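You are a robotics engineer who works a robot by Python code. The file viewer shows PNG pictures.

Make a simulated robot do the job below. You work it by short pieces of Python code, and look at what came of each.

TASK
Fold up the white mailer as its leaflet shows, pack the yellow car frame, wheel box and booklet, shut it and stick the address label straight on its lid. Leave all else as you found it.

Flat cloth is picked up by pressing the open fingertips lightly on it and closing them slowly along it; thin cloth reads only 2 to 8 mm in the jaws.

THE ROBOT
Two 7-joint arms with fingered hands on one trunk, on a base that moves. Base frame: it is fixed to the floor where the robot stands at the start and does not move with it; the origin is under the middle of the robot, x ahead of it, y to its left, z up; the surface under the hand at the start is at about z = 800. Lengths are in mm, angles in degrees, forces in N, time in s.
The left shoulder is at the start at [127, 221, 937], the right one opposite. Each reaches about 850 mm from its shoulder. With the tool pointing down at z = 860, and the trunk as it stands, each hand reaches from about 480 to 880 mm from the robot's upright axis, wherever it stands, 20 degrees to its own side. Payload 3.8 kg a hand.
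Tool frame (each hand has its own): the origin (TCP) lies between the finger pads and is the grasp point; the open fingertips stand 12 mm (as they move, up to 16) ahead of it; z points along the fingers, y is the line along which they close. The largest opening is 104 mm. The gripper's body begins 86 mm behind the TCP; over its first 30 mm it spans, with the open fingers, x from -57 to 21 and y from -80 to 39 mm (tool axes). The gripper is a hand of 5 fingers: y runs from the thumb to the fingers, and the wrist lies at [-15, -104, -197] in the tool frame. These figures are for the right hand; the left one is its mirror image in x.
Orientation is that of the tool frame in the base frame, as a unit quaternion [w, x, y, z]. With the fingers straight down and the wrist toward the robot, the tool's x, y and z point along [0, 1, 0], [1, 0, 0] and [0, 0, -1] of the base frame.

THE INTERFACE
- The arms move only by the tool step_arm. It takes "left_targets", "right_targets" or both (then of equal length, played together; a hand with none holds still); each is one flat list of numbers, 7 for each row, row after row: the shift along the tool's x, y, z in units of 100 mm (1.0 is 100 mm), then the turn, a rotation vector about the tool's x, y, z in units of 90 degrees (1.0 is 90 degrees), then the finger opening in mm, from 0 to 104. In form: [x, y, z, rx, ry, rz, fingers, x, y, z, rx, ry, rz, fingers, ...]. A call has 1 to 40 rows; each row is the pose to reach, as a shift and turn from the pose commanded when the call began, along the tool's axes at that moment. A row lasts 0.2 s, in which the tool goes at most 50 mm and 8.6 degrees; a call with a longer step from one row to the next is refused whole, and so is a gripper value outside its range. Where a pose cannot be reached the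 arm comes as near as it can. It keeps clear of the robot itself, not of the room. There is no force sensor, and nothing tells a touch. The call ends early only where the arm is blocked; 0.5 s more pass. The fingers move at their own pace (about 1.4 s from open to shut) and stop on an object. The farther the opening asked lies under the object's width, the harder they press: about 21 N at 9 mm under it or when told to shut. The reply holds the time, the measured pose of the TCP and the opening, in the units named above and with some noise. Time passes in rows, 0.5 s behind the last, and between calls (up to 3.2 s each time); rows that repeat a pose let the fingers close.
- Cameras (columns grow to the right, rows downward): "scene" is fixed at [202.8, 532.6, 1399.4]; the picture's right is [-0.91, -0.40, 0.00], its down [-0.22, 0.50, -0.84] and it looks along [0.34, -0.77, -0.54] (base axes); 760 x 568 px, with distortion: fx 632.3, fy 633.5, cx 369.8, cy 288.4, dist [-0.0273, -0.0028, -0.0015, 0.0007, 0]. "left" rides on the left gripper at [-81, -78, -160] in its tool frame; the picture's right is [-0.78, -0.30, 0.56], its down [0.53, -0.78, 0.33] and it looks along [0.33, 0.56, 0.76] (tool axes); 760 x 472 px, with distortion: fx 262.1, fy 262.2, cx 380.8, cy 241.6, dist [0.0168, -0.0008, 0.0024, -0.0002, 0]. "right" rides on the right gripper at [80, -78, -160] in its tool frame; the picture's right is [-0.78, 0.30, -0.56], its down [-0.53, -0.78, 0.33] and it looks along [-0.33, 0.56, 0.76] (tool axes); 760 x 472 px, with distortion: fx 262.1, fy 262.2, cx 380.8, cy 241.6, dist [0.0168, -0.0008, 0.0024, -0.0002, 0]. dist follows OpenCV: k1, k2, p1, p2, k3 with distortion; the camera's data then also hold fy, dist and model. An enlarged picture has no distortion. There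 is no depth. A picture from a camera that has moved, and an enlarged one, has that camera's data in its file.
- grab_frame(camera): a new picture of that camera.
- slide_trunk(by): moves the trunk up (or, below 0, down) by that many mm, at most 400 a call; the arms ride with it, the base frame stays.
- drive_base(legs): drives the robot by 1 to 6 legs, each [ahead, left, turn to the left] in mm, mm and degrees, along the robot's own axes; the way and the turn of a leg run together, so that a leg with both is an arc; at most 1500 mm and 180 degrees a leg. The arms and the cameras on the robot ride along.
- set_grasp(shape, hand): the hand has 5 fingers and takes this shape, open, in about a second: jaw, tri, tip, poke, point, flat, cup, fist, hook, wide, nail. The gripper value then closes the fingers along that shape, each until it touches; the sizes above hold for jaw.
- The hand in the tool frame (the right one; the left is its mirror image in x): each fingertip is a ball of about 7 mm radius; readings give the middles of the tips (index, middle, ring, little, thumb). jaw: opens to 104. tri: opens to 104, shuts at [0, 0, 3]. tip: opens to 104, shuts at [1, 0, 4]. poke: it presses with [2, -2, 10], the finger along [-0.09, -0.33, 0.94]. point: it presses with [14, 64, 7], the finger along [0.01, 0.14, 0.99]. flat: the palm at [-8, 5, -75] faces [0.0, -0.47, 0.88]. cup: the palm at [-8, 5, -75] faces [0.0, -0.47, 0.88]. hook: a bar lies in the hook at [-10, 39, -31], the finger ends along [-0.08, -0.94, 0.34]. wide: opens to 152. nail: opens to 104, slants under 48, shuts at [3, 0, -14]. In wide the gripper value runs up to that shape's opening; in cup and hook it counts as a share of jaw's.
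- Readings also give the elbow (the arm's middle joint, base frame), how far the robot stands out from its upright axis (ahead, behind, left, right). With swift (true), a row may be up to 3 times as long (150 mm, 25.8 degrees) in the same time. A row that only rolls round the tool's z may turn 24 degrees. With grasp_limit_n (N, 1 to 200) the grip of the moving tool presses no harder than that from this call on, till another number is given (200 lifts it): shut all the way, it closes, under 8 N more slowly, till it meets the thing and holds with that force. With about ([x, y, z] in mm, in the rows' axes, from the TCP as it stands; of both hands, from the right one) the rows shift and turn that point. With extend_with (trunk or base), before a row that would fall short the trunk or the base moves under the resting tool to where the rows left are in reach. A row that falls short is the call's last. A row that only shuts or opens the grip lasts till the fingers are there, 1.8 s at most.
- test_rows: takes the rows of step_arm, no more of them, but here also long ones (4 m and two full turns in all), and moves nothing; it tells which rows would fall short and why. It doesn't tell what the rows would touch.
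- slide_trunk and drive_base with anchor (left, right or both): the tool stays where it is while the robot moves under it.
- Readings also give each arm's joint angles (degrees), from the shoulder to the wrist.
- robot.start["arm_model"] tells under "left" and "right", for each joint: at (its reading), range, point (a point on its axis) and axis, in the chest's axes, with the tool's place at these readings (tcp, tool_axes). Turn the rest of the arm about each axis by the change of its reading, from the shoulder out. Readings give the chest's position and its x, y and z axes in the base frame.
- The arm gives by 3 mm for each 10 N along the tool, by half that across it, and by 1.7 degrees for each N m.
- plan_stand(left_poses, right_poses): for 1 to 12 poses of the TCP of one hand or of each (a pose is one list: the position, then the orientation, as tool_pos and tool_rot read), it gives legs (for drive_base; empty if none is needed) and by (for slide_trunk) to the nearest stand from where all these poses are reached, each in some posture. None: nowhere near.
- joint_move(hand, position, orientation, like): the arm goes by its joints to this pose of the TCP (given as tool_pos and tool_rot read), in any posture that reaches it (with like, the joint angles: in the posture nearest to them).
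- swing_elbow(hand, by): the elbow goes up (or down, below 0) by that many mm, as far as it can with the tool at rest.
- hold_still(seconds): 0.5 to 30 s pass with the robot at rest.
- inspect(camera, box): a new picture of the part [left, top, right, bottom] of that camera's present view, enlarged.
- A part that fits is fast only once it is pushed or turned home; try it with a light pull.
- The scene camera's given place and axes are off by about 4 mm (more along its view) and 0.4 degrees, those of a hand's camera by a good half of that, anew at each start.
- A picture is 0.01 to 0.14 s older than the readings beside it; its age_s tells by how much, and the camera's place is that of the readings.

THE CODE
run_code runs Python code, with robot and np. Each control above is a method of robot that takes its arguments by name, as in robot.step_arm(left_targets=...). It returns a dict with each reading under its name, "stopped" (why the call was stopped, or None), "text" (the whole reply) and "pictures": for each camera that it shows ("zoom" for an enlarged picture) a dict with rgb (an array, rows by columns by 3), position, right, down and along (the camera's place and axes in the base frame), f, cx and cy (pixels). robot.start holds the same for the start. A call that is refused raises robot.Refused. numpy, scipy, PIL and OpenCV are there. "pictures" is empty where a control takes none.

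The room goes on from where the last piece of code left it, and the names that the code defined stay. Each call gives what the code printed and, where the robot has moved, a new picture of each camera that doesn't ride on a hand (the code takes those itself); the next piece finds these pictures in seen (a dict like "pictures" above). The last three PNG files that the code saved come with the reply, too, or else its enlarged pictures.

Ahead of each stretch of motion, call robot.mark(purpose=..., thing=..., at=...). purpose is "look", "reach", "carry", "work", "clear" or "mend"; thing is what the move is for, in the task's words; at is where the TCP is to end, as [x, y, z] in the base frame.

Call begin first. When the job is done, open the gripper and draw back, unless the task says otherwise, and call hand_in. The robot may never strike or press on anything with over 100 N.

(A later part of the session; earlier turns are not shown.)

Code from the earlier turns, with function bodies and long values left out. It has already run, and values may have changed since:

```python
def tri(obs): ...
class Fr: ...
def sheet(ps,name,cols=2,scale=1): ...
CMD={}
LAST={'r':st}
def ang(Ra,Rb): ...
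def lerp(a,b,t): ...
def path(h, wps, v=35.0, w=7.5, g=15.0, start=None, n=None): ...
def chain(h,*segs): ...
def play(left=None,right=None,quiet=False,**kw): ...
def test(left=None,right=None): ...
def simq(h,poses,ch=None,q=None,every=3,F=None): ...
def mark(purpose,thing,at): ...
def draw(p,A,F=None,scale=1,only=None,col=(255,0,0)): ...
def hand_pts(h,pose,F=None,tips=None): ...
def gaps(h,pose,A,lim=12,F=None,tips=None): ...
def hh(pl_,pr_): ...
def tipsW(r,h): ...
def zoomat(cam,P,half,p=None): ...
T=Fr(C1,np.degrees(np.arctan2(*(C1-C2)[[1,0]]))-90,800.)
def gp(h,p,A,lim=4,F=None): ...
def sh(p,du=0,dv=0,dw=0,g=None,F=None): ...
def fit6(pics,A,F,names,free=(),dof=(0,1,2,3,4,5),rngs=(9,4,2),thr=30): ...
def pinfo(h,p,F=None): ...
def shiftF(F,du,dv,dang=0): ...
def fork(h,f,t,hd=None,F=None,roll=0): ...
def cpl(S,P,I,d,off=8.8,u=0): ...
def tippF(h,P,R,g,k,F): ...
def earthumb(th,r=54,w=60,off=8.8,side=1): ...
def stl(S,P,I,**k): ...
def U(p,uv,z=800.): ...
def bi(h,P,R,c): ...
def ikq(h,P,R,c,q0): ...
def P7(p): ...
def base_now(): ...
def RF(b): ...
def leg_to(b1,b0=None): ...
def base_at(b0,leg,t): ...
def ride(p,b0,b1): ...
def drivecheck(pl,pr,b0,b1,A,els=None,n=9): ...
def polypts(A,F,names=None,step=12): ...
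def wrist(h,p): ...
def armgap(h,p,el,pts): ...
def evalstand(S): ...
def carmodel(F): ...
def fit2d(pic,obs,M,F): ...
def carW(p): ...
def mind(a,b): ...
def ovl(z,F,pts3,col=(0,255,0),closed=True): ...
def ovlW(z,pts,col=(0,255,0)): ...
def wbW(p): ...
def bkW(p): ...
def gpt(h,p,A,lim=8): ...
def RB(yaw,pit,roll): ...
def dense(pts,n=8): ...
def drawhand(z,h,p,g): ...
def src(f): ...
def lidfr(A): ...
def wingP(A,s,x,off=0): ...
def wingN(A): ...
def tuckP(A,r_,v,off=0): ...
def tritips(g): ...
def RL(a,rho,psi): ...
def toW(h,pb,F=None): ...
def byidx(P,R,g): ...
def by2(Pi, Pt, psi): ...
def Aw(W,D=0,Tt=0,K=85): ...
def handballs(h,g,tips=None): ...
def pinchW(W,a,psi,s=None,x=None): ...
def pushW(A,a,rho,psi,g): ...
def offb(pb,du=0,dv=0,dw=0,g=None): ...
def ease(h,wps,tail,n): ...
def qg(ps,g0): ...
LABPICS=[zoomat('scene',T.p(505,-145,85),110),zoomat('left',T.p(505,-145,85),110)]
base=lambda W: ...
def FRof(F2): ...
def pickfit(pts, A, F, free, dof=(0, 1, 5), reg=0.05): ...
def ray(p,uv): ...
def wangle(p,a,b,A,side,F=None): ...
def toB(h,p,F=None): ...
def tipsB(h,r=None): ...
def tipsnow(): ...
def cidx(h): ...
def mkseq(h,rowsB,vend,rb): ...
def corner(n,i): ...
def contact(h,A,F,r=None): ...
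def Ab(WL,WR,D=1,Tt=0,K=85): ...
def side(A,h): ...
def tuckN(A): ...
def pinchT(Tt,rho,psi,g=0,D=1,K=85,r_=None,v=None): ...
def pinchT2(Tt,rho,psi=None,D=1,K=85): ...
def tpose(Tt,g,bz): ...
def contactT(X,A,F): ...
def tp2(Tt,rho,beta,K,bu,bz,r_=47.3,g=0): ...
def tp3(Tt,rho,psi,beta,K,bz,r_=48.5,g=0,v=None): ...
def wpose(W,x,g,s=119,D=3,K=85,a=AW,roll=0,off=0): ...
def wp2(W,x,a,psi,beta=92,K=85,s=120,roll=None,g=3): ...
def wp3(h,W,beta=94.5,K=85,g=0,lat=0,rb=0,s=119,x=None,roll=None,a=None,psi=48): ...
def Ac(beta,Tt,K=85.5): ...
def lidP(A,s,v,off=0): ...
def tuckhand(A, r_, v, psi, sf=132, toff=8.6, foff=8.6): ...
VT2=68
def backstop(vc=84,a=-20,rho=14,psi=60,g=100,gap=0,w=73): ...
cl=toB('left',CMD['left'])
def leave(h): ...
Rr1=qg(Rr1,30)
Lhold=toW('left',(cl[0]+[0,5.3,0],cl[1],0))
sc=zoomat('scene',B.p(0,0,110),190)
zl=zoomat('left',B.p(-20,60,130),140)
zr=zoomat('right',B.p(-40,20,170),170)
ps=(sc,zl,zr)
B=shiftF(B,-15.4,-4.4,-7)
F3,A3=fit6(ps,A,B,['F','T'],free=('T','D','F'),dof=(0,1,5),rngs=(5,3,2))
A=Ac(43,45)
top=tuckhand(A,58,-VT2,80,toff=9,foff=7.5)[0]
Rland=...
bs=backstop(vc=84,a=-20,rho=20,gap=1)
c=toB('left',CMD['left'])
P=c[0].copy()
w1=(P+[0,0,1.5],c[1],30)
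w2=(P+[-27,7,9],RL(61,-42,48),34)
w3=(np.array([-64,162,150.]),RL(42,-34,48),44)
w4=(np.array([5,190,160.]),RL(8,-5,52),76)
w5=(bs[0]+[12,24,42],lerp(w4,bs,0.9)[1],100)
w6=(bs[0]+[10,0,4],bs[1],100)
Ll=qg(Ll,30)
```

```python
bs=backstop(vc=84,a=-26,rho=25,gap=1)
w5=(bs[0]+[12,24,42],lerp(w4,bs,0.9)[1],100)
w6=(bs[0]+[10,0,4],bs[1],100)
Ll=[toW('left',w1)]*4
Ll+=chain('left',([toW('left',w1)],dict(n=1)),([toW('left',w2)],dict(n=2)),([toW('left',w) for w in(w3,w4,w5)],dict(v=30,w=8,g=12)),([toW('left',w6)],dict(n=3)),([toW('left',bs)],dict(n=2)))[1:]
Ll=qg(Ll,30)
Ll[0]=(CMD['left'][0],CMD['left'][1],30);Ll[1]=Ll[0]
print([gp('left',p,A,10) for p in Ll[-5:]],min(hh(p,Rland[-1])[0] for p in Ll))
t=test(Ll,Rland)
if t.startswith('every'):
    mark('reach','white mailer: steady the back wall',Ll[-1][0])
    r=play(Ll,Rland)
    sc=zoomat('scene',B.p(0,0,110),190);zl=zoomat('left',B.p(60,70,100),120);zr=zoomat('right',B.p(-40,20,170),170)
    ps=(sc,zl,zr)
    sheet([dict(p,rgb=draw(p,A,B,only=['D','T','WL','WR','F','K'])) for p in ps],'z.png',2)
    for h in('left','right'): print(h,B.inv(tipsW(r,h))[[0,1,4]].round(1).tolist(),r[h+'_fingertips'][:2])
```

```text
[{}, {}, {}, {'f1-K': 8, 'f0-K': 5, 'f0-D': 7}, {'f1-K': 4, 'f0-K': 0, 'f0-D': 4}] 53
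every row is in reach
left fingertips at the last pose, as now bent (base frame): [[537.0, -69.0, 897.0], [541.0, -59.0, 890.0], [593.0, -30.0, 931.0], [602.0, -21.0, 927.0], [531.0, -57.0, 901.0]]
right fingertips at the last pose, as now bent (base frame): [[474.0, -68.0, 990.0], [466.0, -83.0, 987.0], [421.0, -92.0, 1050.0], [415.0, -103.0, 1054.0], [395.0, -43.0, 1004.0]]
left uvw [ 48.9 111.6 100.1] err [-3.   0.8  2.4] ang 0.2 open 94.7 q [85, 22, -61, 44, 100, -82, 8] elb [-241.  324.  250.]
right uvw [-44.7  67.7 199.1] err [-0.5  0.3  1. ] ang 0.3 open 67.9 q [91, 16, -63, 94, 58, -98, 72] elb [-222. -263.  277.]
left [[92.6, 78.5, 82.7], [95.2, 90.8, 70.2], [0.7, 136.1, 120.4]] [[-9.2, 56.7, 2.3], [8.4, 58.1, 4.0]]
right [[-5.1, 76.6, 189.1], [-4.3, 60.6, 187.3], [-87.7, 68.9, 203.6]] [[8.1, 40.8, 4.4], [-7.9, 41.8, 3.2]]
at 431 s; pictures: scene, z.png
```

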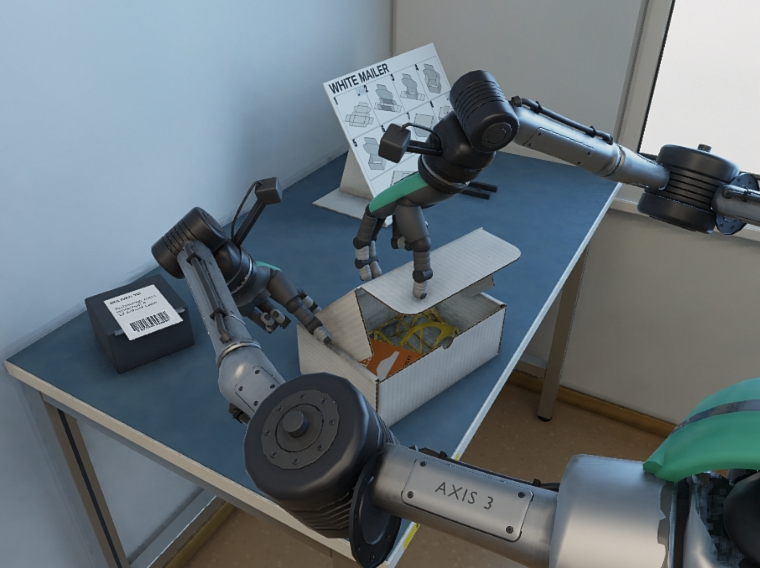

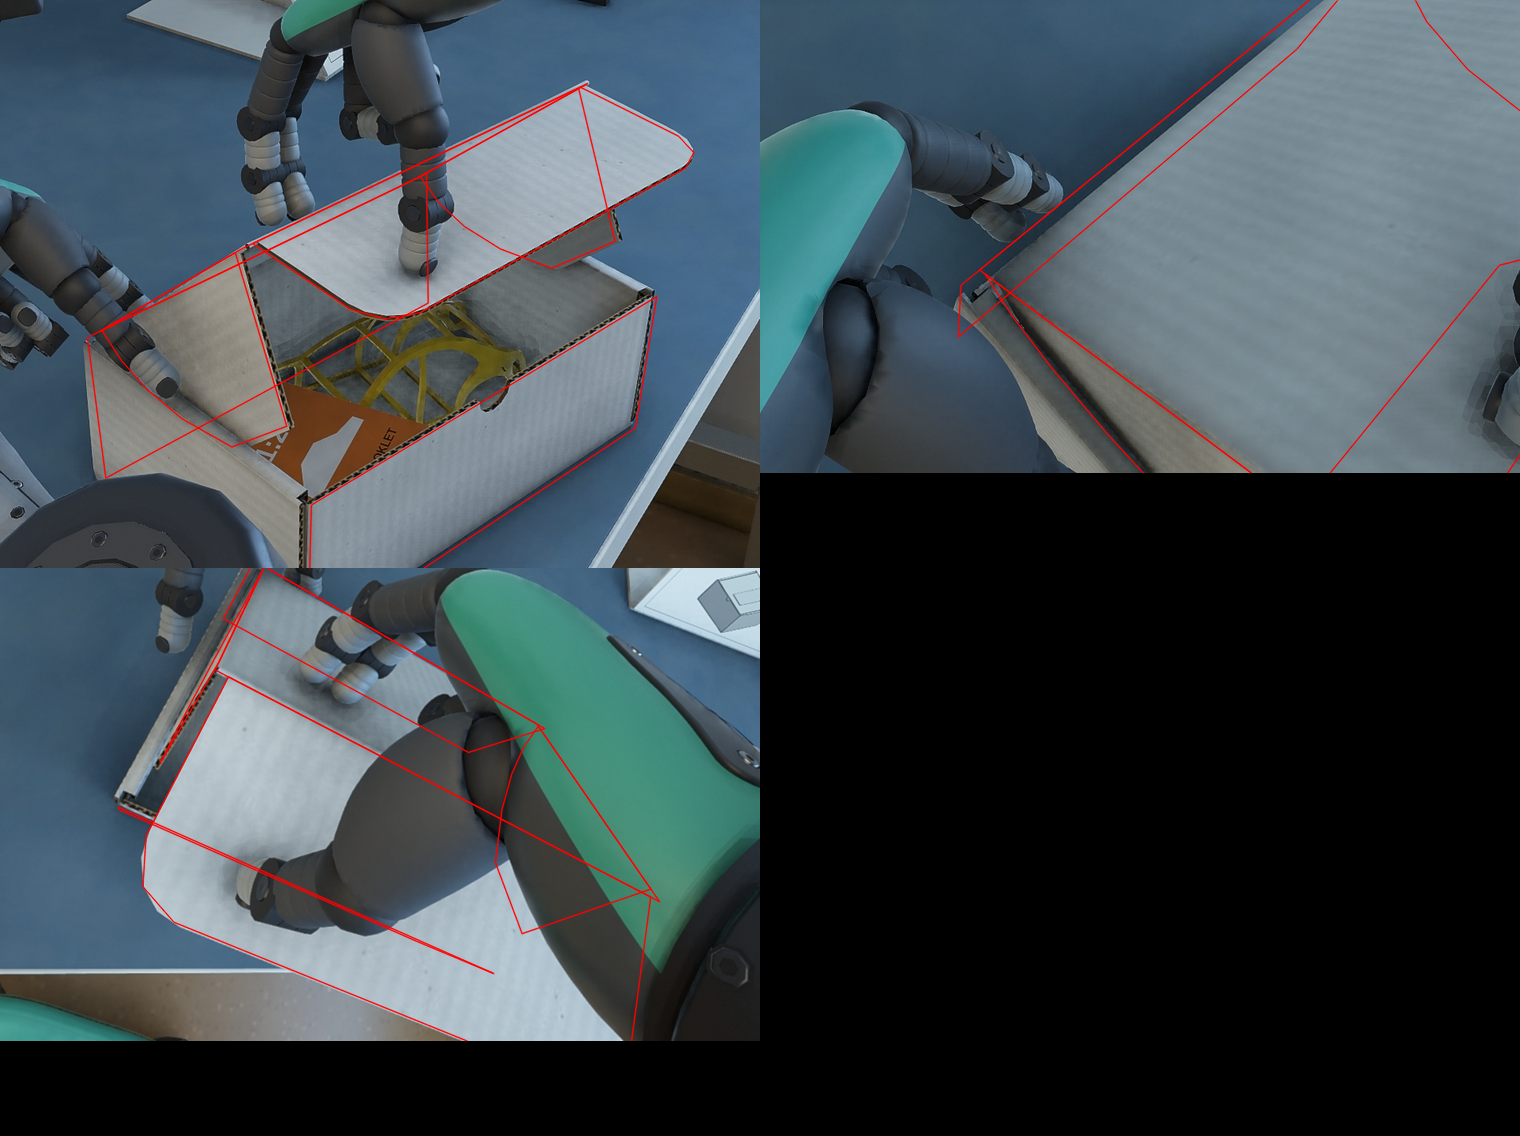

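```python
ks=[(42.5,54,58,8.0,7.5),(42,63,58,7.3,7.5),(41.3,72,58,6.6,7.5),(40.6,81,57,5.8,7.5),(39.8,90,56,5,7.5),(39,98,55,4.3,7.5),(38,106,54,3.5,7.5)]
sq=[tuckhand(Ac(be,Tt,86.5),r_,-VT2,80,toff=to,foff=fo)[0] for be,Tt,r_,to,fo in ks]
print([round(p[2],1) for p in sq])
def fixg(sq,g0,anchor=2):
    # steps of the opening under 3 mm are not played: keep the thumb (or finger) where planned with a coarser opening
    out=[];cur=g0
    for i,p in enumerate(sq):
        if abs(p[2]-cur)>=3.2 and (abs(p[2]-sq[-1][2])>=3.2 or i==len(sq)-1): cur=p[2]
        out.append((p[0]+p[1]@(tritips(p[2])[anchor]-tritips(cur)[anchor]),p[1],cur))
    return out
sq=fixg(sq,CMD['right'][2]);print([round(p[2],1) for p in sq])
Rt=[toW('right',p) for p in sq]
Lt=[sh(CMD['left'],-d,0,0) for d in(1.5,2.5,3.3,4,4.7,5.4,6)]
t=test(Lt,Rt)
if t.startswith('every'):
    mark('work','white mailer: fold the tuck flap in',Rt[-1][0])
    r=play(Lt,Rt)
    A=Ac(38,106,86.5)
    sc=zoomat('scene',B.p(-10,0,100),180);zl=zoomat('left',B.p(0,90,110),150);zr=zoomat('right',B.p(-60,20,120),150)
    ps=(sc,zl,zr)
    sheet([dict(p,rgb=draw(p,A,B,only=['D','T','WL','WR','F','K'])) for p in ps],'z.png',2)
    for h in('left','right'): print(h,B.inv(tipsW(r,h))[[0,1,4]].round(1).tolist(),[r[h+'_fingertips'][i] for i in(0,1,4)])
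```

```text
[np.float64(66.1), np.float64(64.4), np.float64(62.1), np.float64(58.5), np.float64(54.6), np.float64(50.7), np.float64(46.5)]
[68.5, np.float64(64.4), np.float64(64.4), np.float64(58.5), np.float64(54.6), np.float64(50.7), np.float64(46.5)]
every row is in reach
left fingertips at the last pose, as now bent (base frame): [[558.0, -107.0, 881.0], [565.0, -96.0, 870.0], [579.0, -27.0, 925.0], [588.0, -18.0, 923.0], [499.0, -16.0, 919.0]]
right fingertips at the last pose, as now bent (base frame): [[469.0, -66.0, 988.0], [465.0, -83.0, 987.0], [387.0, -77.0, 993.0], [378.0, -86.0, 995.0], [410.0, -49.0, 930.0]]
left uvw [ 45.3 111.7  99.7] err [-0.7  0.9  2. ] ang 0.3 open 96.0 q [84, 24, -61, 48, 100, -82, 10] elb [-246.  332.  248.]
right uvw [-41.9  69.3 164. ] err [-1.1  1.8  3.6] ang 0.2 open 42.8 q [84, 27, -90, 122, -8, -88, 96] elb [-241. -309.  233.]
left [[88.8, 78.3, 80.8], [91.6, 91.0, 69.9], [-3.0, 136.0, 119.9]] [[-8.6, 57.3, 3.7], [8.4, 58.1, 4.0], [0.0, -57.7, 2.1]]
right [[-20.9, 77.8, 180.5], [-18.3, 61.8, 180.3], [-60.2, 69.2, 144.3]] [[8.0, 26.6, 3.9], [-8.1, 28.3, 2.9], [-0.4, -26.8, 1.7]]
at 433 s; pictures: scene, z.png
```

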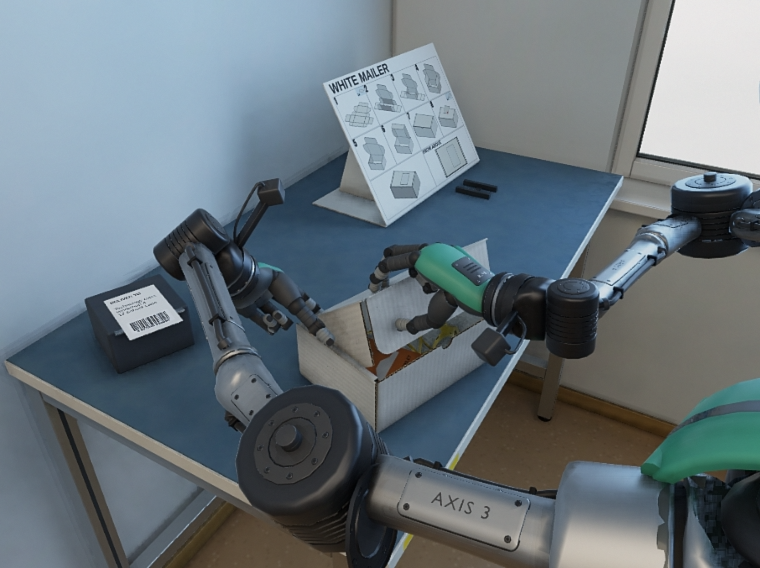

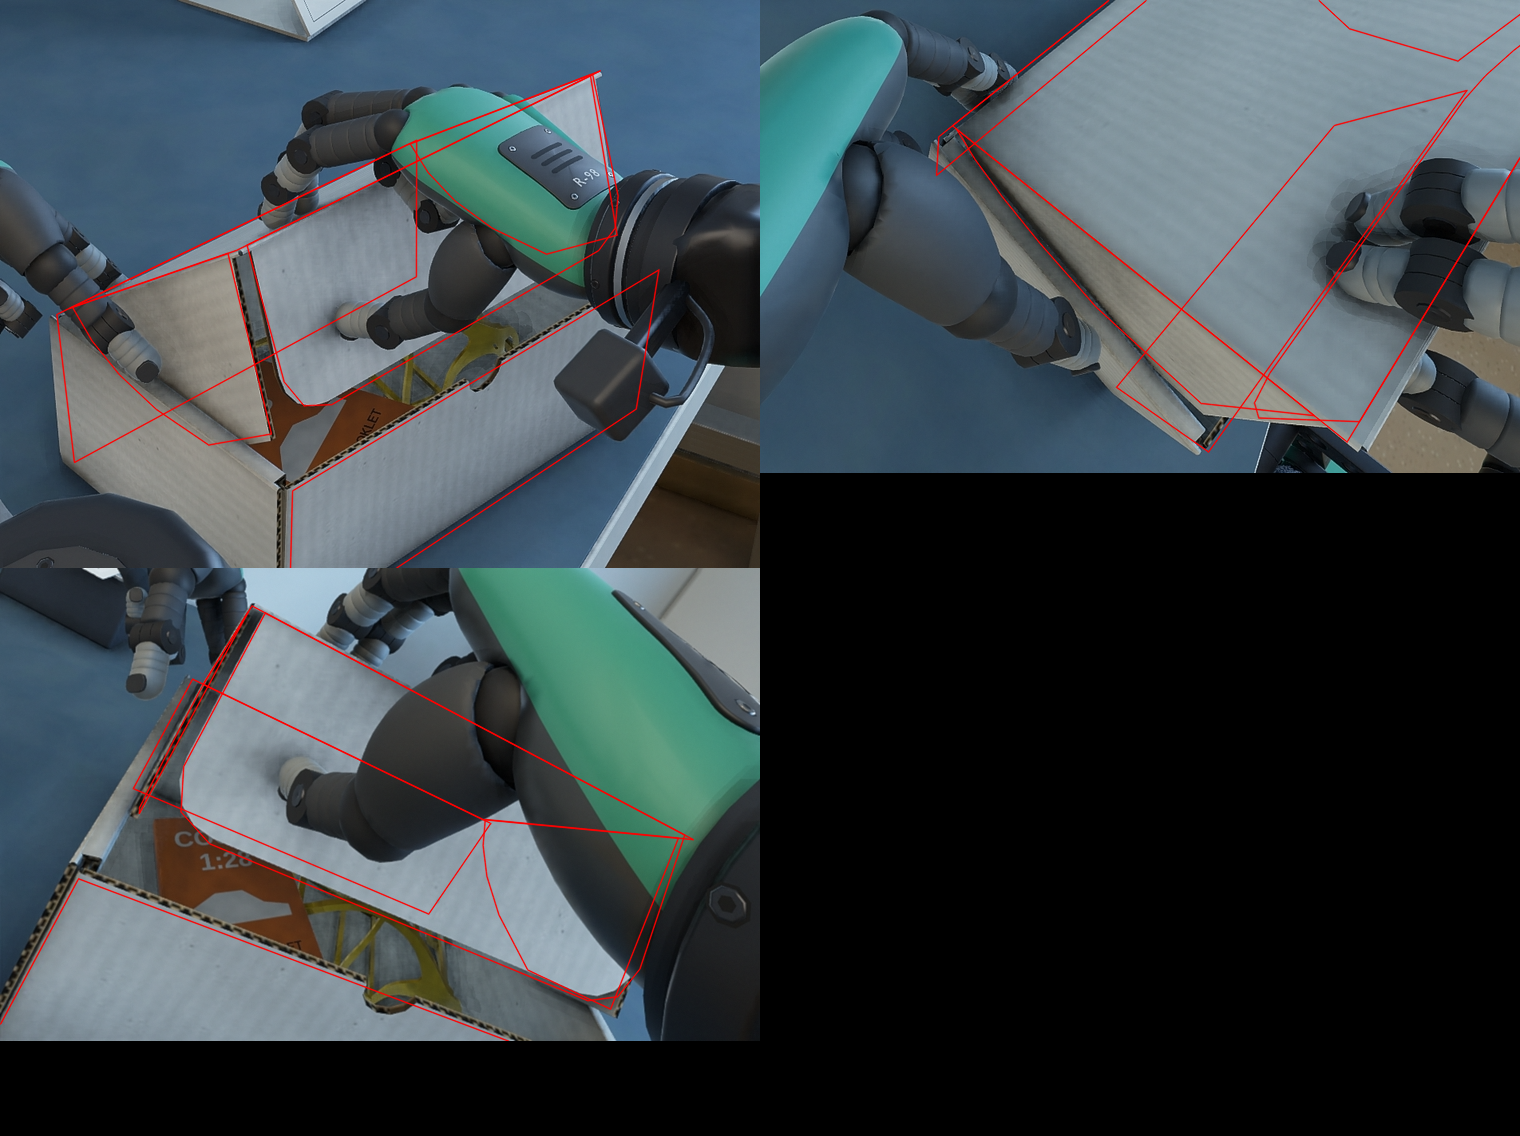

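```python
ks=[(35,106,54,3.5,6.5),(31.5,106,54,3.5,5.5),(28,106,53.5,3.5,5),(25.5,106,53,3.5,5)]
sq=[tuckhand(Ac(be,Tt,86.5),r_,-VT2,80,toff=to,foff=fo)[0] for be,Tt,r_,to,fo in ks]
g0=CMD['right'][2]
sq=[(p[0]+p[1]@(tritips(p[2])[2]-tritips(g0)[2]),p[1],g0) for p in sq]
Rt=[toW('right',p) for p in sq]
print(gp('right',(Rt[-1][0]+B.R@[-4,0,3],Rt[-1][1],g0),Ac(25.5,106,86.5),12),hh(CMD['left'],Rt[-1]))
t=test(None,Rt)
if t.startswith('every'):
    mark('work','white mailer: tuck flap inside the front wall',Rt[-1][0])
    r=play(None,Rt)
    A=Ac(25.5,106,86.5)
    sc=zoomat('scene',B.p(-10,0,80),180);zl=zoomat('left',B.p(0,90,100),150);zr=zoomat('right',B.p(-70,20,100),130)
    ps=(sc,zl,zr)
    sheet([dict(p,rgb=draw(p,A,B,only=['D','T','F'])) for p in ps],'z.png',2)
    for h in('left','right'): print(h,B.inv(tipsW(r,h))[[0,1,4]].round(1).tolist(),[r[h+'_fingertips'][i] for i in(0,1,4)])
```

```text
{'th-F': 11, 'f1-D': 0, 'f0-D': 1, 'f1-T': 11, 'f0-T': 7, 'th-T': -2} (60, np.str_('th'), np.str_('f0'))
every row is in reach
right fingertips at the last pose, as now bent (base frame): [[445.0, -57.0, 954.0], [440.0, -73.0, 954.0], [365.0, -68.0, 963.0], [357.0, -78.0, 963.0], [413.0, -51.0, 911.0]]
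left uvw [ 46.4 111.9 100. ] err [0.4 1.1 2.3] ang 0.3 open 95.9 q [84, 24, -61, 48, 100, -81, 10] elb [-248.  330.  249.]
right uvw [-54.3  67.6 135.4] err [-1.8  0.1  3.1] ang 0.3 open 43.4 q [80, 26, -100, 120, -28, -91, 102] elb [-248. -309.  210.]
left [[88.1, 80.8, 81.6], [92.8, 91.4, 70.1], [-2.0, 136.0, 120.4]] [[-7.5, 54.5, 3.4], [8.4, 58.1, 4.0], [0.0, -57.7, 2.1]]
right [[-37.0, 76.5, 156.0], [-34.6, 60.2, 156.2], [-69.1, 68.0, 109.4]] [[8.3, 26.8, 4.0], [-8.1, 28.3, 2.9], [-0.1, -29.8, 2.8]]
at 435 s; pictures: scene, z.png
```

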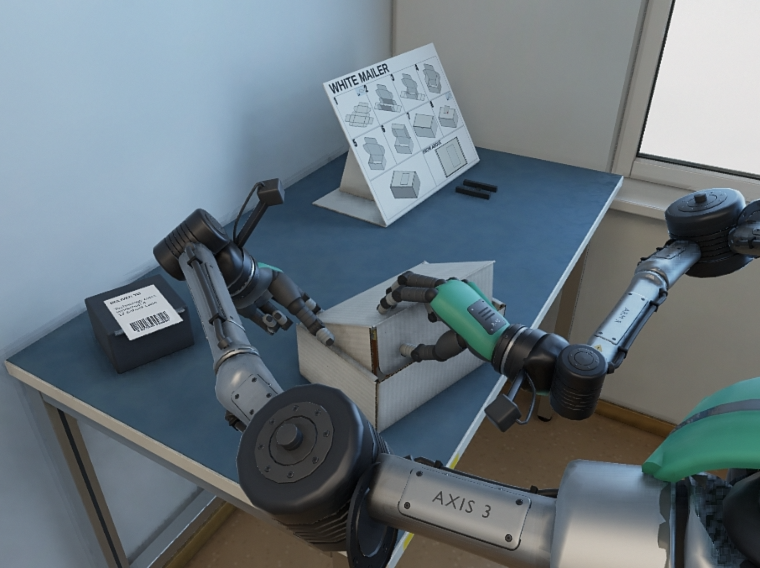

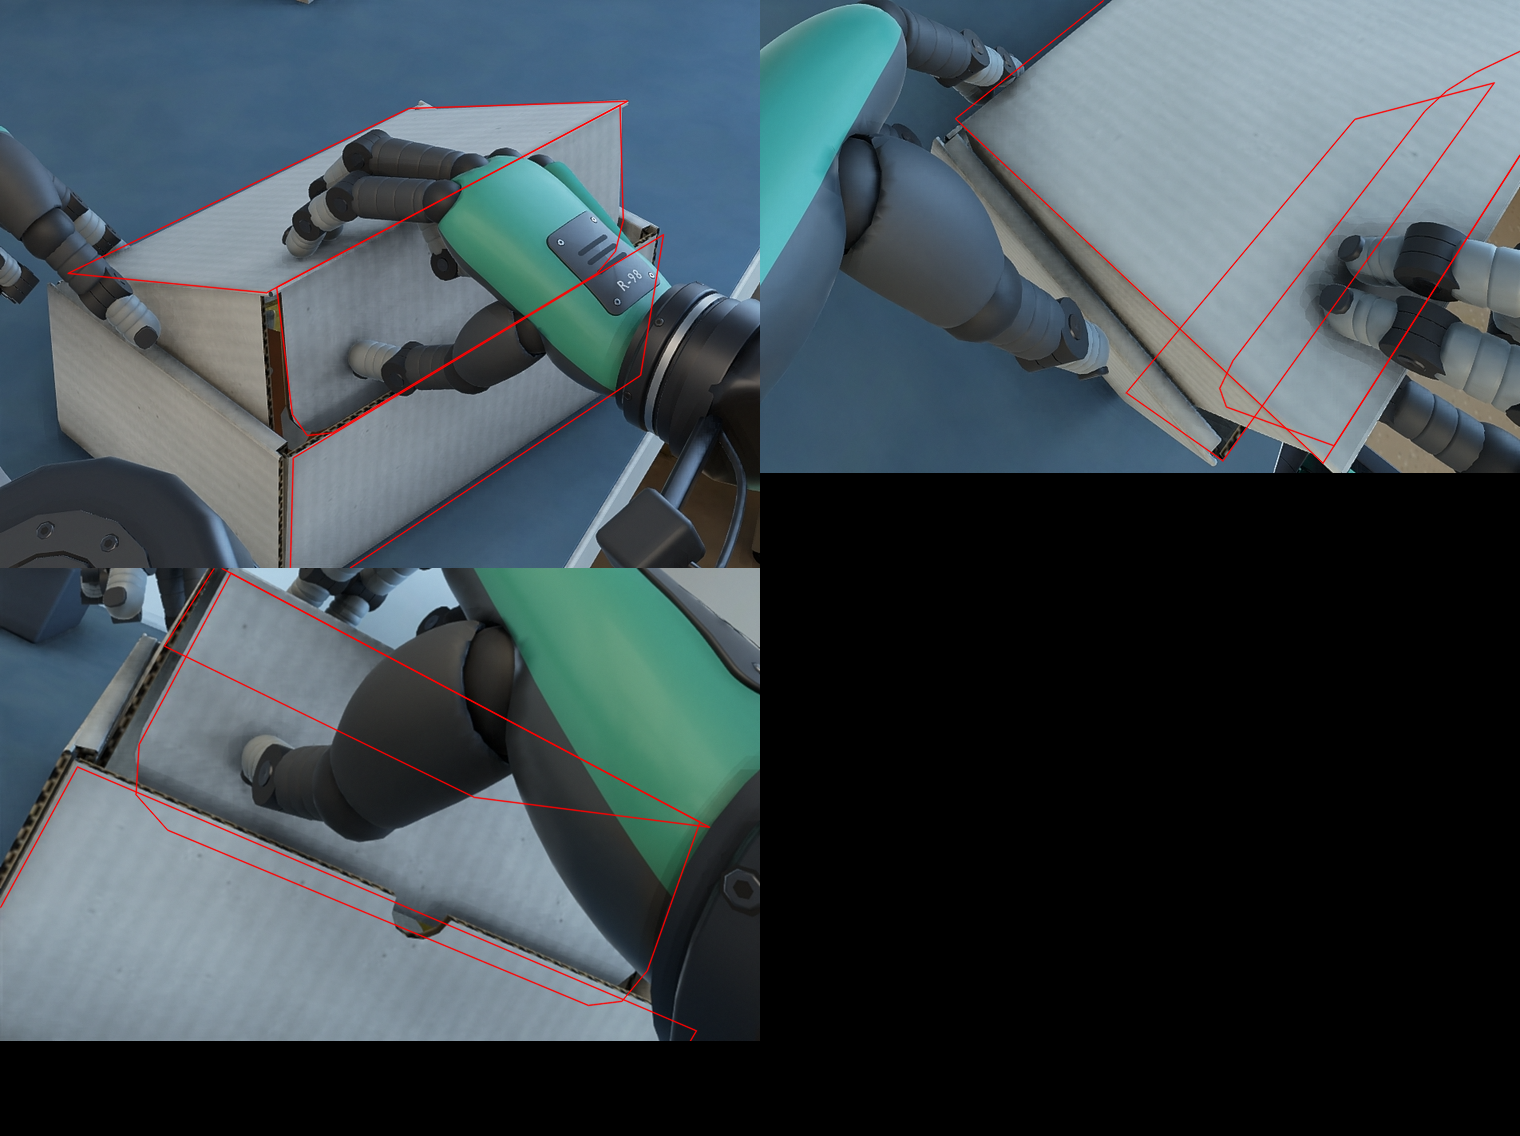

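```python
c=toB('right',CMD['right']);t_=tritips(c[2])@c[1].T;fm=c[0]+t_[:2].mean(0);print(fm)
def presspose(be,rho,g,over,psi=80,s=136):
    A=Ac(be,98,86.5);R=RL(0,rho,psi);P=lidP(A,s,fm[1],8.6-over)
    return (P-R@tritips(g)[:2].mean(0),R,g)
ks=[(25.5,-45,c[2],3),(24.5,-38,c[2],3.5),(22.5,-32,54,4),(19,-27,62,5),(14.5,-24,68,6),(10,-23,68,7),(6,-23,68,7.5),(2.5,-23,68,8),(0,-23,68,8)]
sq=[presspose(*k) for k in ks];print(presspose(25.5,-52,c[2],3)[0],c[0])
for p,k in zip(sq,ks): print(k[0],p[0].round(),gp('right',toW('right',(p[0]+[0,0,k[3]],p[1],p[2])),Ac(k[0],98,86.5),9))
Rt=[toW('right',p) for p in sq]
L0=CMD['left']
Lt=[sh(L0,4,0,0),sh(L0,9,1,1),sh(L0,13,6,10),sh(L0,14,18,30),sh(L0,12,32,52),sh(L0,8,44,70)]
print([gp('left',p,Ac(20,98),8) for p in Lt],min(hh(a,b)[0] for a,b in zip(Lt,Rt)))
t=test(Lt,Rt)
if t.startswith('every'):
    mark('work','white mailer: press the lid shut',Rt[-1][0])
    r=play(Lt,Rt)
    A=Ac(0,90,86.5)
    sc=zoomat('scene',B.p(-10,0,70),180);zl=zoomat('left',B.p(0,60,90),170);zr=zoomat('right',B.p(-70,20,90),130)
    ps=(sc,zl,zr)
    sheet([dict(p,rgb=draw(p,A,B,only=['D','F'])) for p in ps],'z.png',2)
    for h in('right',): print(h,B.inv(tipsW(r,h))[[0,1,4]].round(1).tolist(),[r[h+'_fingertips'][i] for i in(0,1,4)])
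```

```text
[-31.73753088 -68.12726186 154.70281878]
[-57.62127441 -67.47905547 132.06998786] [-52.51396168 -67.47905547 132.30953515]
25.5 [-60. -67. 135.] {'f1-D': -1, 'f0-D': 0, 'f0-T': 8, 'th-T': 1}
24.5 [-63. -67. 135.] {'f1-D': -1, 'f0-D': 0, 'f0-T': 9, 'th-T': 8}
22.5 [-70. -67. 132.] {'f1-D': -2, 'f0-D': 0}
19 [-79. -67. 124.] {'f1-D': -2, 'f0-D': 0}
14.5 [-86. -67. 113.] {'f1-D': -2, 'f0-D': 1}
10 [-88. -67. 103.] {'f1-D': -2, 'f0-D': 1}
6 [-90. -67.  93.] {'f1-D': -2, 'f0-D': 1}
2.5 [-91. -67.  84.] {'f1-D': -2, 'f0-D': 1}
0 [-91. -67.  78.] {'f1-D': -2, 'f0-D': 1}
[{'f1-K': 2, 'f0-K': -2, 'f0-D': 2}, {'f1-K': 6, 'f0-K': 3, 'f0-D': 6}, {'f0-K': 7, 'f0-D': 7}, {}, {}, {}] 63
every row is in reach
left fingertips at the last pose, as now bent (base frame): [[583.0, -68.0, 950.0], [591.0, -59.0, 940.0], [605.0, 10.0, 995.0], [613.0, 19.0, 993.0], [524.0, 21.0, 989.0]]
right fingertips at the last pose, as now bent (base frame): [[419.0, -43.0, 888.0], [413.0, -60.0, 886.0], [353.0, -61.0, 925.0], [345.0, -71.0, 928.0], [367.0, -30.0, 865.0]]
Traceback (most recent call last):
  File "code286", line 15, in <module>
    r=play(Lt,Rt)
  File "code13", line 52, in play
    r=robot.step_arm(**a,**kw);LAST['r']=r
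Refused: row 1 steps farther than a row can; nothing moved
at 435 s; pictures: scene
```

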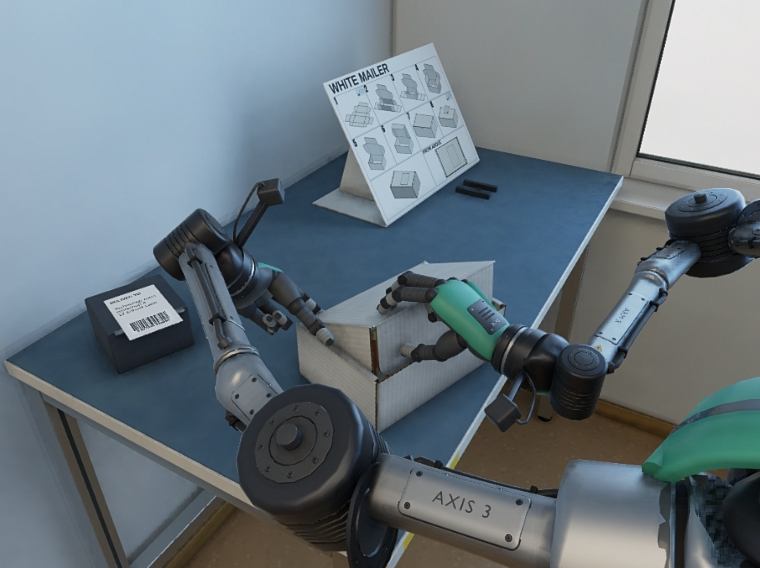

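```python
ks=[(25.5,-49,c[2],3.5),(25,-42,c[2],3.5),(23.5,-35,50,4),(21,-29,57,4.5),(18,-25,64,5),(14,-23,68,6),(10,-23,68,7),(6,-23,68,7.5),(2.5,-23,68,8),(0,-23,68,8)]
sq=[presspose(*k,s=133.5) for k in ks]
Rt=[toW('right',p) for p in sq];print(ang(CMD['right'][1],Rt[0][1]))
r=play(Lt,Rt)
A=Ac(0,90,86.5)
sc=zoomat('scene',B.p(-10,0,70),180);zl=zoomat('left',B.p(0,60,90),170);zr=zoomat('right',B.p(-70,20,90),130)
ps=(sc,zl,zr)
sheet([dict(p,rgb=draw(p,A,B,only=['D','F'])) for p in ps],'z.png',2)
for h in('right',): print(h,B.inv(tipsW(r,h))[[0,1,4]].round(1).tolist(),[r[h+'_fingertips'][i] for i in(0,1,4)])
```

```text
6.146278344924708
left uvw [ 51.  156.2 169.3] err [-3.   1.3  1.6] ang 0.2 open 95.9 q [93, 26, -62, 42, 104, -89, 8] elb [-241.  338.  289.]
right uvw [-89.3  67.7  80.2] err [-1.   0.2  2. ] ang 0.2 open 70.8 q [78, 26, -88, 123, 7, -89, 95] elb [-253. -313.  204.]
right [[-50.9, 77.0, 93.7], [-45.2, 59.9, 93.6], [-126.0, 68.1, 60.5]] [[8.6, 40.6, 4.2], [-8.7, 45.7, 3.6], [-0.1, -41.5, 3.7]]
at 437 s; pictures: scene, z.png
```

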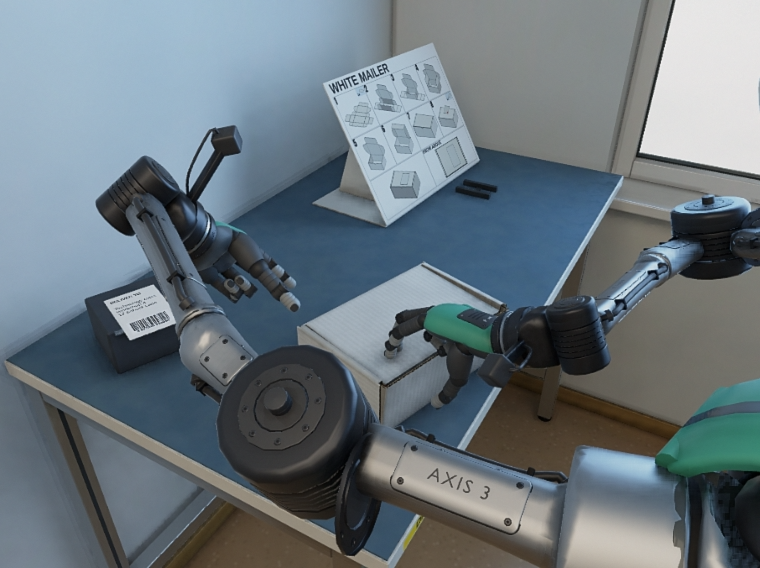

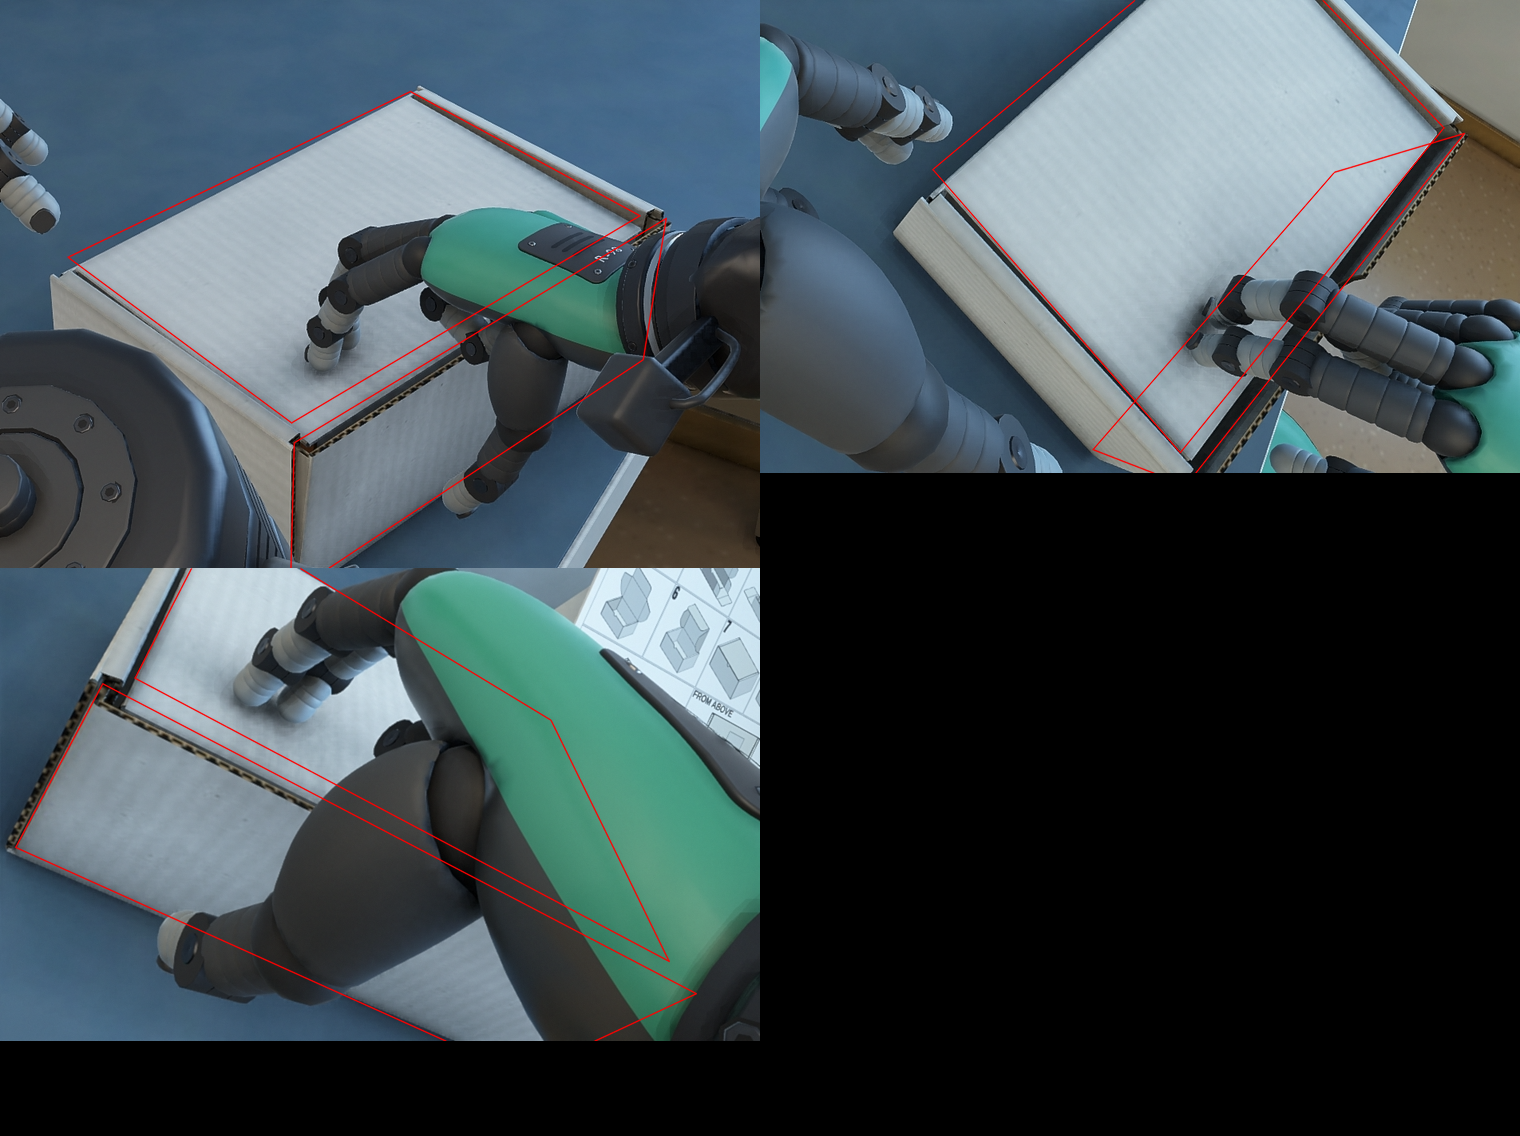

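```python
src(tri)
s0,l0=LABPICS
for a,b in(((222,323),(314,156)),((475,240),(527,261)),((357,520),(85,409))):
    o=tri((s0,a),(l0,b)) if False else None
def tri2(obs):
    M=np.zeros((3,3));v=np.zeros(3)
    for p,uv in obs:
        d=ray(p,uv);Q=np.eye(3)-np.outer(d,d);M+=Q;v+=Q@np.array(p['position'])
    X=np.linalg.solve(M,v);return X,[round(float(np.linalg.norm(np.cross(X-np.array(p['position']),ray(p,uv)))),1) for p,uv in obs]
C=[]
for a,b in(((222,323),(314,156)),((475,240),(527,261)),((357,520),(85,409))):
    X,e=tri2([(s0,a),(l0,b)]);C.append(X);print(X.round(1),B.inv(X).round(1),e)
zz=np.mean([c[2] for c in C])
def onz(p,uv,z): d=ray(p,uv);o=np.array(p['position']);return o+d*(z-o[2])/d[2]
Q=np.array([onz(s0,uv,zz) for uv in((222,323),(475,240),(624,421),(357,520))]);print(Q.round(1),np.linalg.norm(Q-np.roll(Q,1,0),axis=1))
d=Q[0]-Q[3]+Q[1]-Q[2];print('heading',np.degrees(np.arctan2(d[1],d[0])),B.ang)
zs=[zoomat('left',Q.mean(0),110),zoomat('scene',Q.mean(0),90)]
sheet(zs,'z.png',2)
```

```text
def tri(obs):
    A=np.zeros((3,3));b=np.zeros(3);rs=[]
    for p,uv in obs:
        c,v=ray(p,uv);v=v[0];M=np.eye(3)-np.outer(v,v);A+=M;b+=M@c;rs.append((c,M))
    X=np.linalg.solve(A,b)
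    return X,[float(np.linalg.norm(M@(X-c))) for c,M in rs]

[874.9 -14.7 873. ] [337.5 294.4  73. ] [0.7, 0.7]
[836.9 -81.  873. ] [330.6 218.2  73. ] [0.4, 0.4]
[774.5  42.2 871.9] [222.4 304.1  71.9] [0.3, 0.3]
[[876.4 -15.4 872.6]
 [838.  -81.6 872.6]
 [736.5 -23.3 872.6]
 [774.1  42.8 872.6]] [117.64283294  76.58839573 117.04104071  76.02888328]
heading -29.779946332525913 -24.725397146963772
at 437 s; pictures: z.png
```

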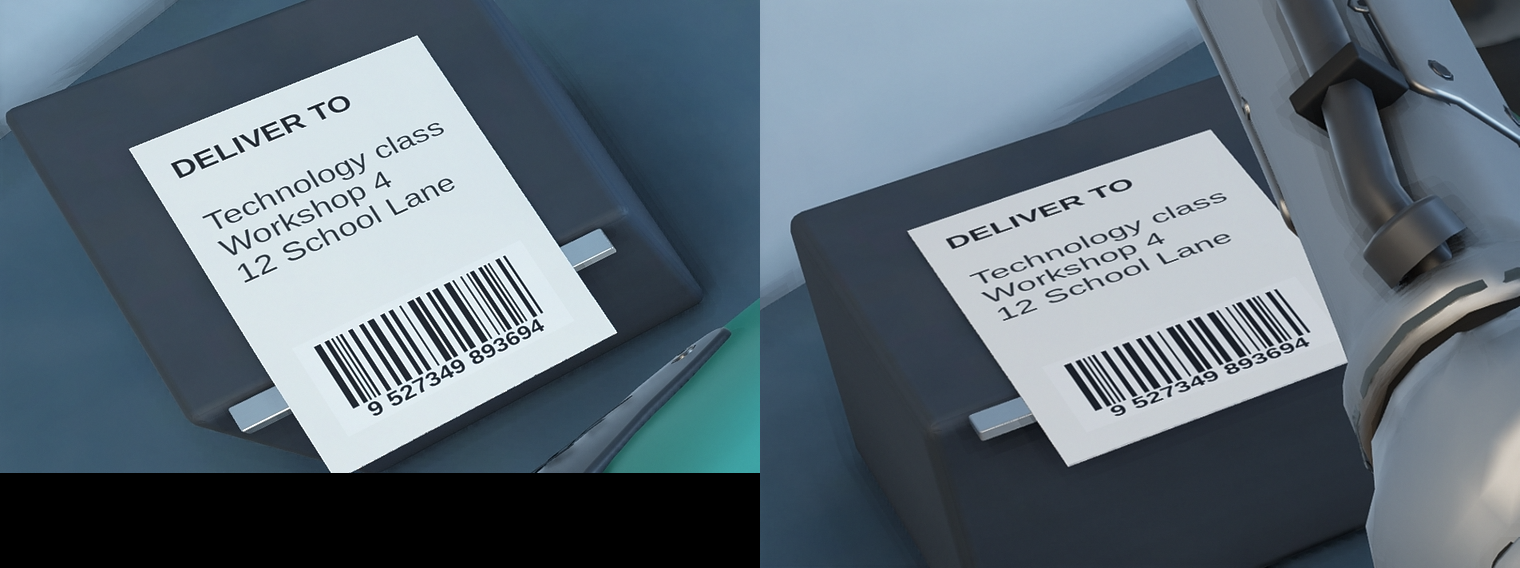

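```python
l1,s1=zs
obs={'TL':[(s0,(222,323)),(l0,(314,156)),(l1,(129,148)),(s1,(147,231))],'TR':[(s0,(475,240)),(l0,(527,261)),(l1,(418,35)),(s1,(451,130))],'BR':[(s0,(624,421)),(l1,(617,333))],'BL':[(s0,(357,520)),(l0,(85,409)),(s1,(307,466))],
 'barL_front':[(s1,(220,433)),(l1,(243,429))],'barL_back':[(s1,(207,414)),(l1,(228,408))],'barR_front':[(s0,(629,367)),(l1,(615,249))],'foot_R':[(s0,(682,537)),(l1,(702,298))],'top_R':[(s0,(648,346)),(l1,(628,210))]}
X={k:tri2(v) for k,v in obs.items()}
fc=(X['BL'][0]+X['BR'][0])/2;d=X['TL'][0]+X['TR'][0]-2*fc;d2=X['TL'][0]-X['TR'][0]+X['BL'][0]-X['BR'][0]
print(np.degrees(np.arctan2(d[1],d[0])),np.degrees(np.arctan2(d2[1],d2[0]))-90)
L=Fr(fc[:2],float(np.degrees(np.arctan2(d[1],d[0]))),800.)
for k,v in X.items(): print(k,L.inv(v[0]).round(1),v[1])
print('box in L',[L.inv(B.p(u,v,0)).round().tolist() for u,v in((82,126),(-82,126),(-82,-126),(82,-126))])
print('robot in L',L.inv(np.r_[LAST['r']['robot x, y, heading'][:2],800]).round(),'table corner',L.inv(T.p(0,0,0)).round(),L.inv(T.p(600,0,0)).round())
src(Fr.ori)
```

```text
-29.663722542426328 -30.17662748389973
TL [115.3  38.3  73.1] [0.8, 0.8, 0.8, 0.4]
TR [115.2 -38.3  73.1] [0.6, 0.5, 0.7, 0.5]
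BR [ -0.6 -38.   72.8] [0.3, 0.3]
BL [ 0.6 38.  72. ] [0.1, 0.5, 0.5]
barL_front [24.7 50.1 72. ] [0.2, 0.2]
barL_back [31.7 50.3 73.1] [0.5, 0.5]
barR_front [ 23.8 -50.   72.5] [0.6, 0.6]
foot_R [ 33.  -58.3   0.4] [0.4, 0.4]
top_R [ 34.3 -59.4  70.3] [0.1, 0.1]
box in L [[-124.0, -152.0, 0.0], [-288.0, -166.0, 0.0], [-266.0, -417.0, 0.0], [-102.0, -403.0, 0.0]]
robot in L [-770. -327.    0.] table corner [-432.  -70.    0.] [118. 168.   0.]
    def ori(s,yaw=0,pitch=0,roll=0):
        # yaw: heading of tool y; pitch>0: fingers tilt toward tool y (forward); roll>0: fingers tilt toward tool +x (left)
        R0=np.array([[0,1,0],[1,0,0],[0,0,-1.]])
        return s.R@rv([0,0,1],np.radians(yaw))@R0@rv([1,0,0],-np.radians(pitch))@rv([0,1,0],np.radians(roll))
at 437 s; pictures: none, as the robot has not moved
```

```python
L=Fr(fc[:2],-29.8,800.)
ASH=Ac(0,90,89)
def dispgap(h,p):
    X,Rr,N=hand_pts(h,p,L)
    def bx(lo,hi): return np.linalg.norm(np.maximum(0,np.maximum(np.array(lo)-X,X-np.array(hi))),axis=1)-Rr
    d=np.minimum(bx((33,-62,0),(160,62,72.5)),bx((24,-50,70),(33,50,72.5)));i=d.argmin();return round(float(d[i]),1),str(N[i])
PIT=60
RLab=L.ori(0,PIT)
def labpose(u,w,g,v=0,pit=None): return (L.p(u,v,w),L.ori(0,pit or PIT),g)
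grasp=labpose(7.5,74.5,0);preL=labpose(-42,84,34)
print(dispgap('left',grasp),dispgap('left',labpose(7.5,74.5,26)),gaps('left',grasp,ASH,40))
c=CMD['left']
mid=(B.p(120,235,160),lerp(c,preL,0.55)[1],60)
Lp=qg(path('left',[mid,preL],v=30,w=8,g=12),c[2])
for p in Lp: print(L.inv(p[0]).round(),round(p[2]),gaps('left',p,ASH,25),dispgap('left',p))
q=simq('left',Lp+[grasp],every=4,F=T)
cr=toB('right',CMD['right'])
waitR=(np.array([10,135,175.]),RL(0,0,58),0)
Rp=chain('right',([sh(CMD['right'],-2,0,8)],dict(n=2)),([sh(CMD['right'],-8,-8,50)],dict(n=2)),([toW('right',(np.array([-50,40,170.]),lerp(cr,waitR,0.5)[1],cr[2])),toW('right',(waitR[0],waitR[1],cr[2]))],dict(v=32,w=8)))
print([gp('right',p,ASH,10) for p in Rp],len(Lp),len(Rp));simq('right',Rp,every=20)
test(Lp,Rp)
```

```text
(3.4, 'f1') (9.8, 'f1') {'wrist-table': 31}
[-146. -114.  167.] 94 {} (142.5, 'f1')
[-138. -102.  166.] 89 {} (139.1, 'f1')
[-130.  -90.  164.] 83 {} (132.2, 'f1')
[-121.  -78.  163.] 78 {} (125.7, 'f1')
[-113.  -66.  162.] 72 {} (121.4, 'f1')
[-105.  -54.  161.] 66 {} (119.1, 'f1')
[-97. -42. 160.] 61 {} (117.9, 'f1')
[-88. -34. 149.] 56 {} (108.4, 'f1')
[-79. -27. 136.] 52 {} (97.2, 'f1')
[-69. -21. 123.] 47 {} (85.8, 'f1')
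[-60. -14. 110.] 43 {} (74.2, 'f1')
[-51.  -7.  97.] 38 {} (62.5, 'f1')
[-42.  -0.  84.] 34 {} (51.0, 'f1')
0 [91, 31, -62, 51, 102, -83, 9] 0.0 0.0 [  6. 133. 280.]
4 [83, 48, -61, 77, 87, -55, 15] 0.0 0.0 [-23. 217. 259.]
8 [67, 53, -56, 89, 45, -27, 37] 0.0 0.0 [-54. 249. 216.]
12 [36, 20, -13, 76, -11, -1, 34] 0.0 0.0 [-116.  137.   72.]
13 [47, 15, -13, 58, -12, 6, 32] 0.0 0.0 [-78.  98.  99.]
[{'f1-D': -6, 'f0-D': -3}, {'f1-D': -2, 'f0-D': 1}, {}, {}, {}, {}, {}, {}, {}, {}, {}, {}] 13 12
0 [78, 26, -88, 123, 8, -90, 95] 0.0 0.0 [-252. -310.  204.]
11 [78, 61, -59, 107, 75, -57, 56] 0.0 0.0 [-346. -452.  261.]
every row is in reach
left fingertips at the last pose, as now bent (base frame): [[741.0, 9.0, 931.0], [750.0, 23.0, 933.0], [685.0, 79.0, 907.0], [686.0, 92.0, 909.0], [695.0, 45.0, 834.0]]
right fingertips at the last pose, as now bent (base frame): [[440.0, -275.0, 978.0], [437.0, -291.0, 969.0], [371.0, -310.0, 1010.0], [364.0, -322.0, 1010.0], [361.0, -248.0, 974.0]]
at 437 s; pictures: scene
```

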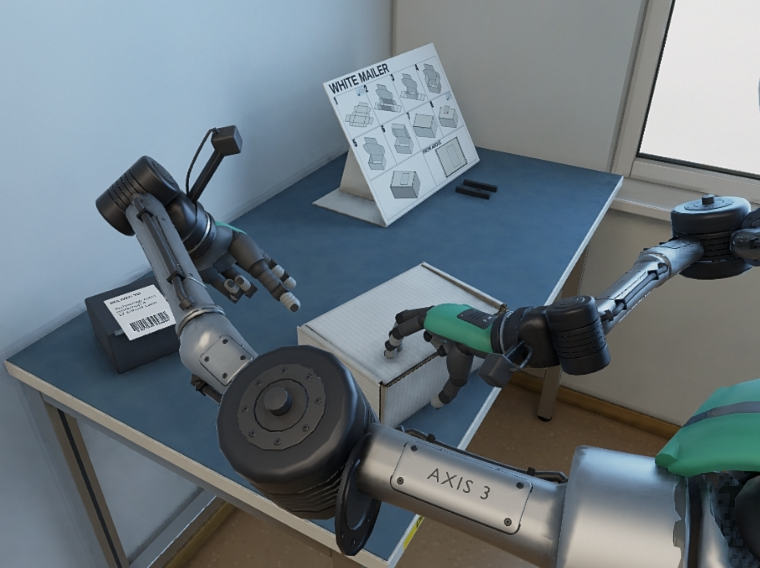

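```python
mark('reach','address label',Lp[-1][0])
r=play(Lp,Rp)
sc=zoomat('scene',B.p(0,0,70),170);zr=zoomat('right',B.p(0,0,90),170);zl=zoomat('left',L.p(20,0,73),90);s2=zoomat('scene',L.p(20,0,73),100)
ps=(sc,zr)
sheet([sc,zr,zl,s2],'z.png',2)
print(L.inv(tipsW(r,'left'))[[0,1,4]].round(1),T.inv(r['left_elbow']))
```

```text
left uvw [175.7 271.4  84.1] err [-1.2  1.2  0.1] ang 0.1 open 34.4 q [36, 20, -13, 77, -26, -1, 49] elb [-374.  330.   72.]
right uvw [  11.5 -133.7  177. ] err [1.5 1.3 2. ] ang 0.2 open 68.7 q [78, 61, -59, 107, 75, -57, 56] elb [-347. -453.  262.]
[[-27.8  -7.  103.9]
 [-27.6   9.6 102.4]
 [-52.6   1.2  61.5]] [-117.74441566  140.42084099   72.5       ]
at 441 s; pictures: scene, z.png
```

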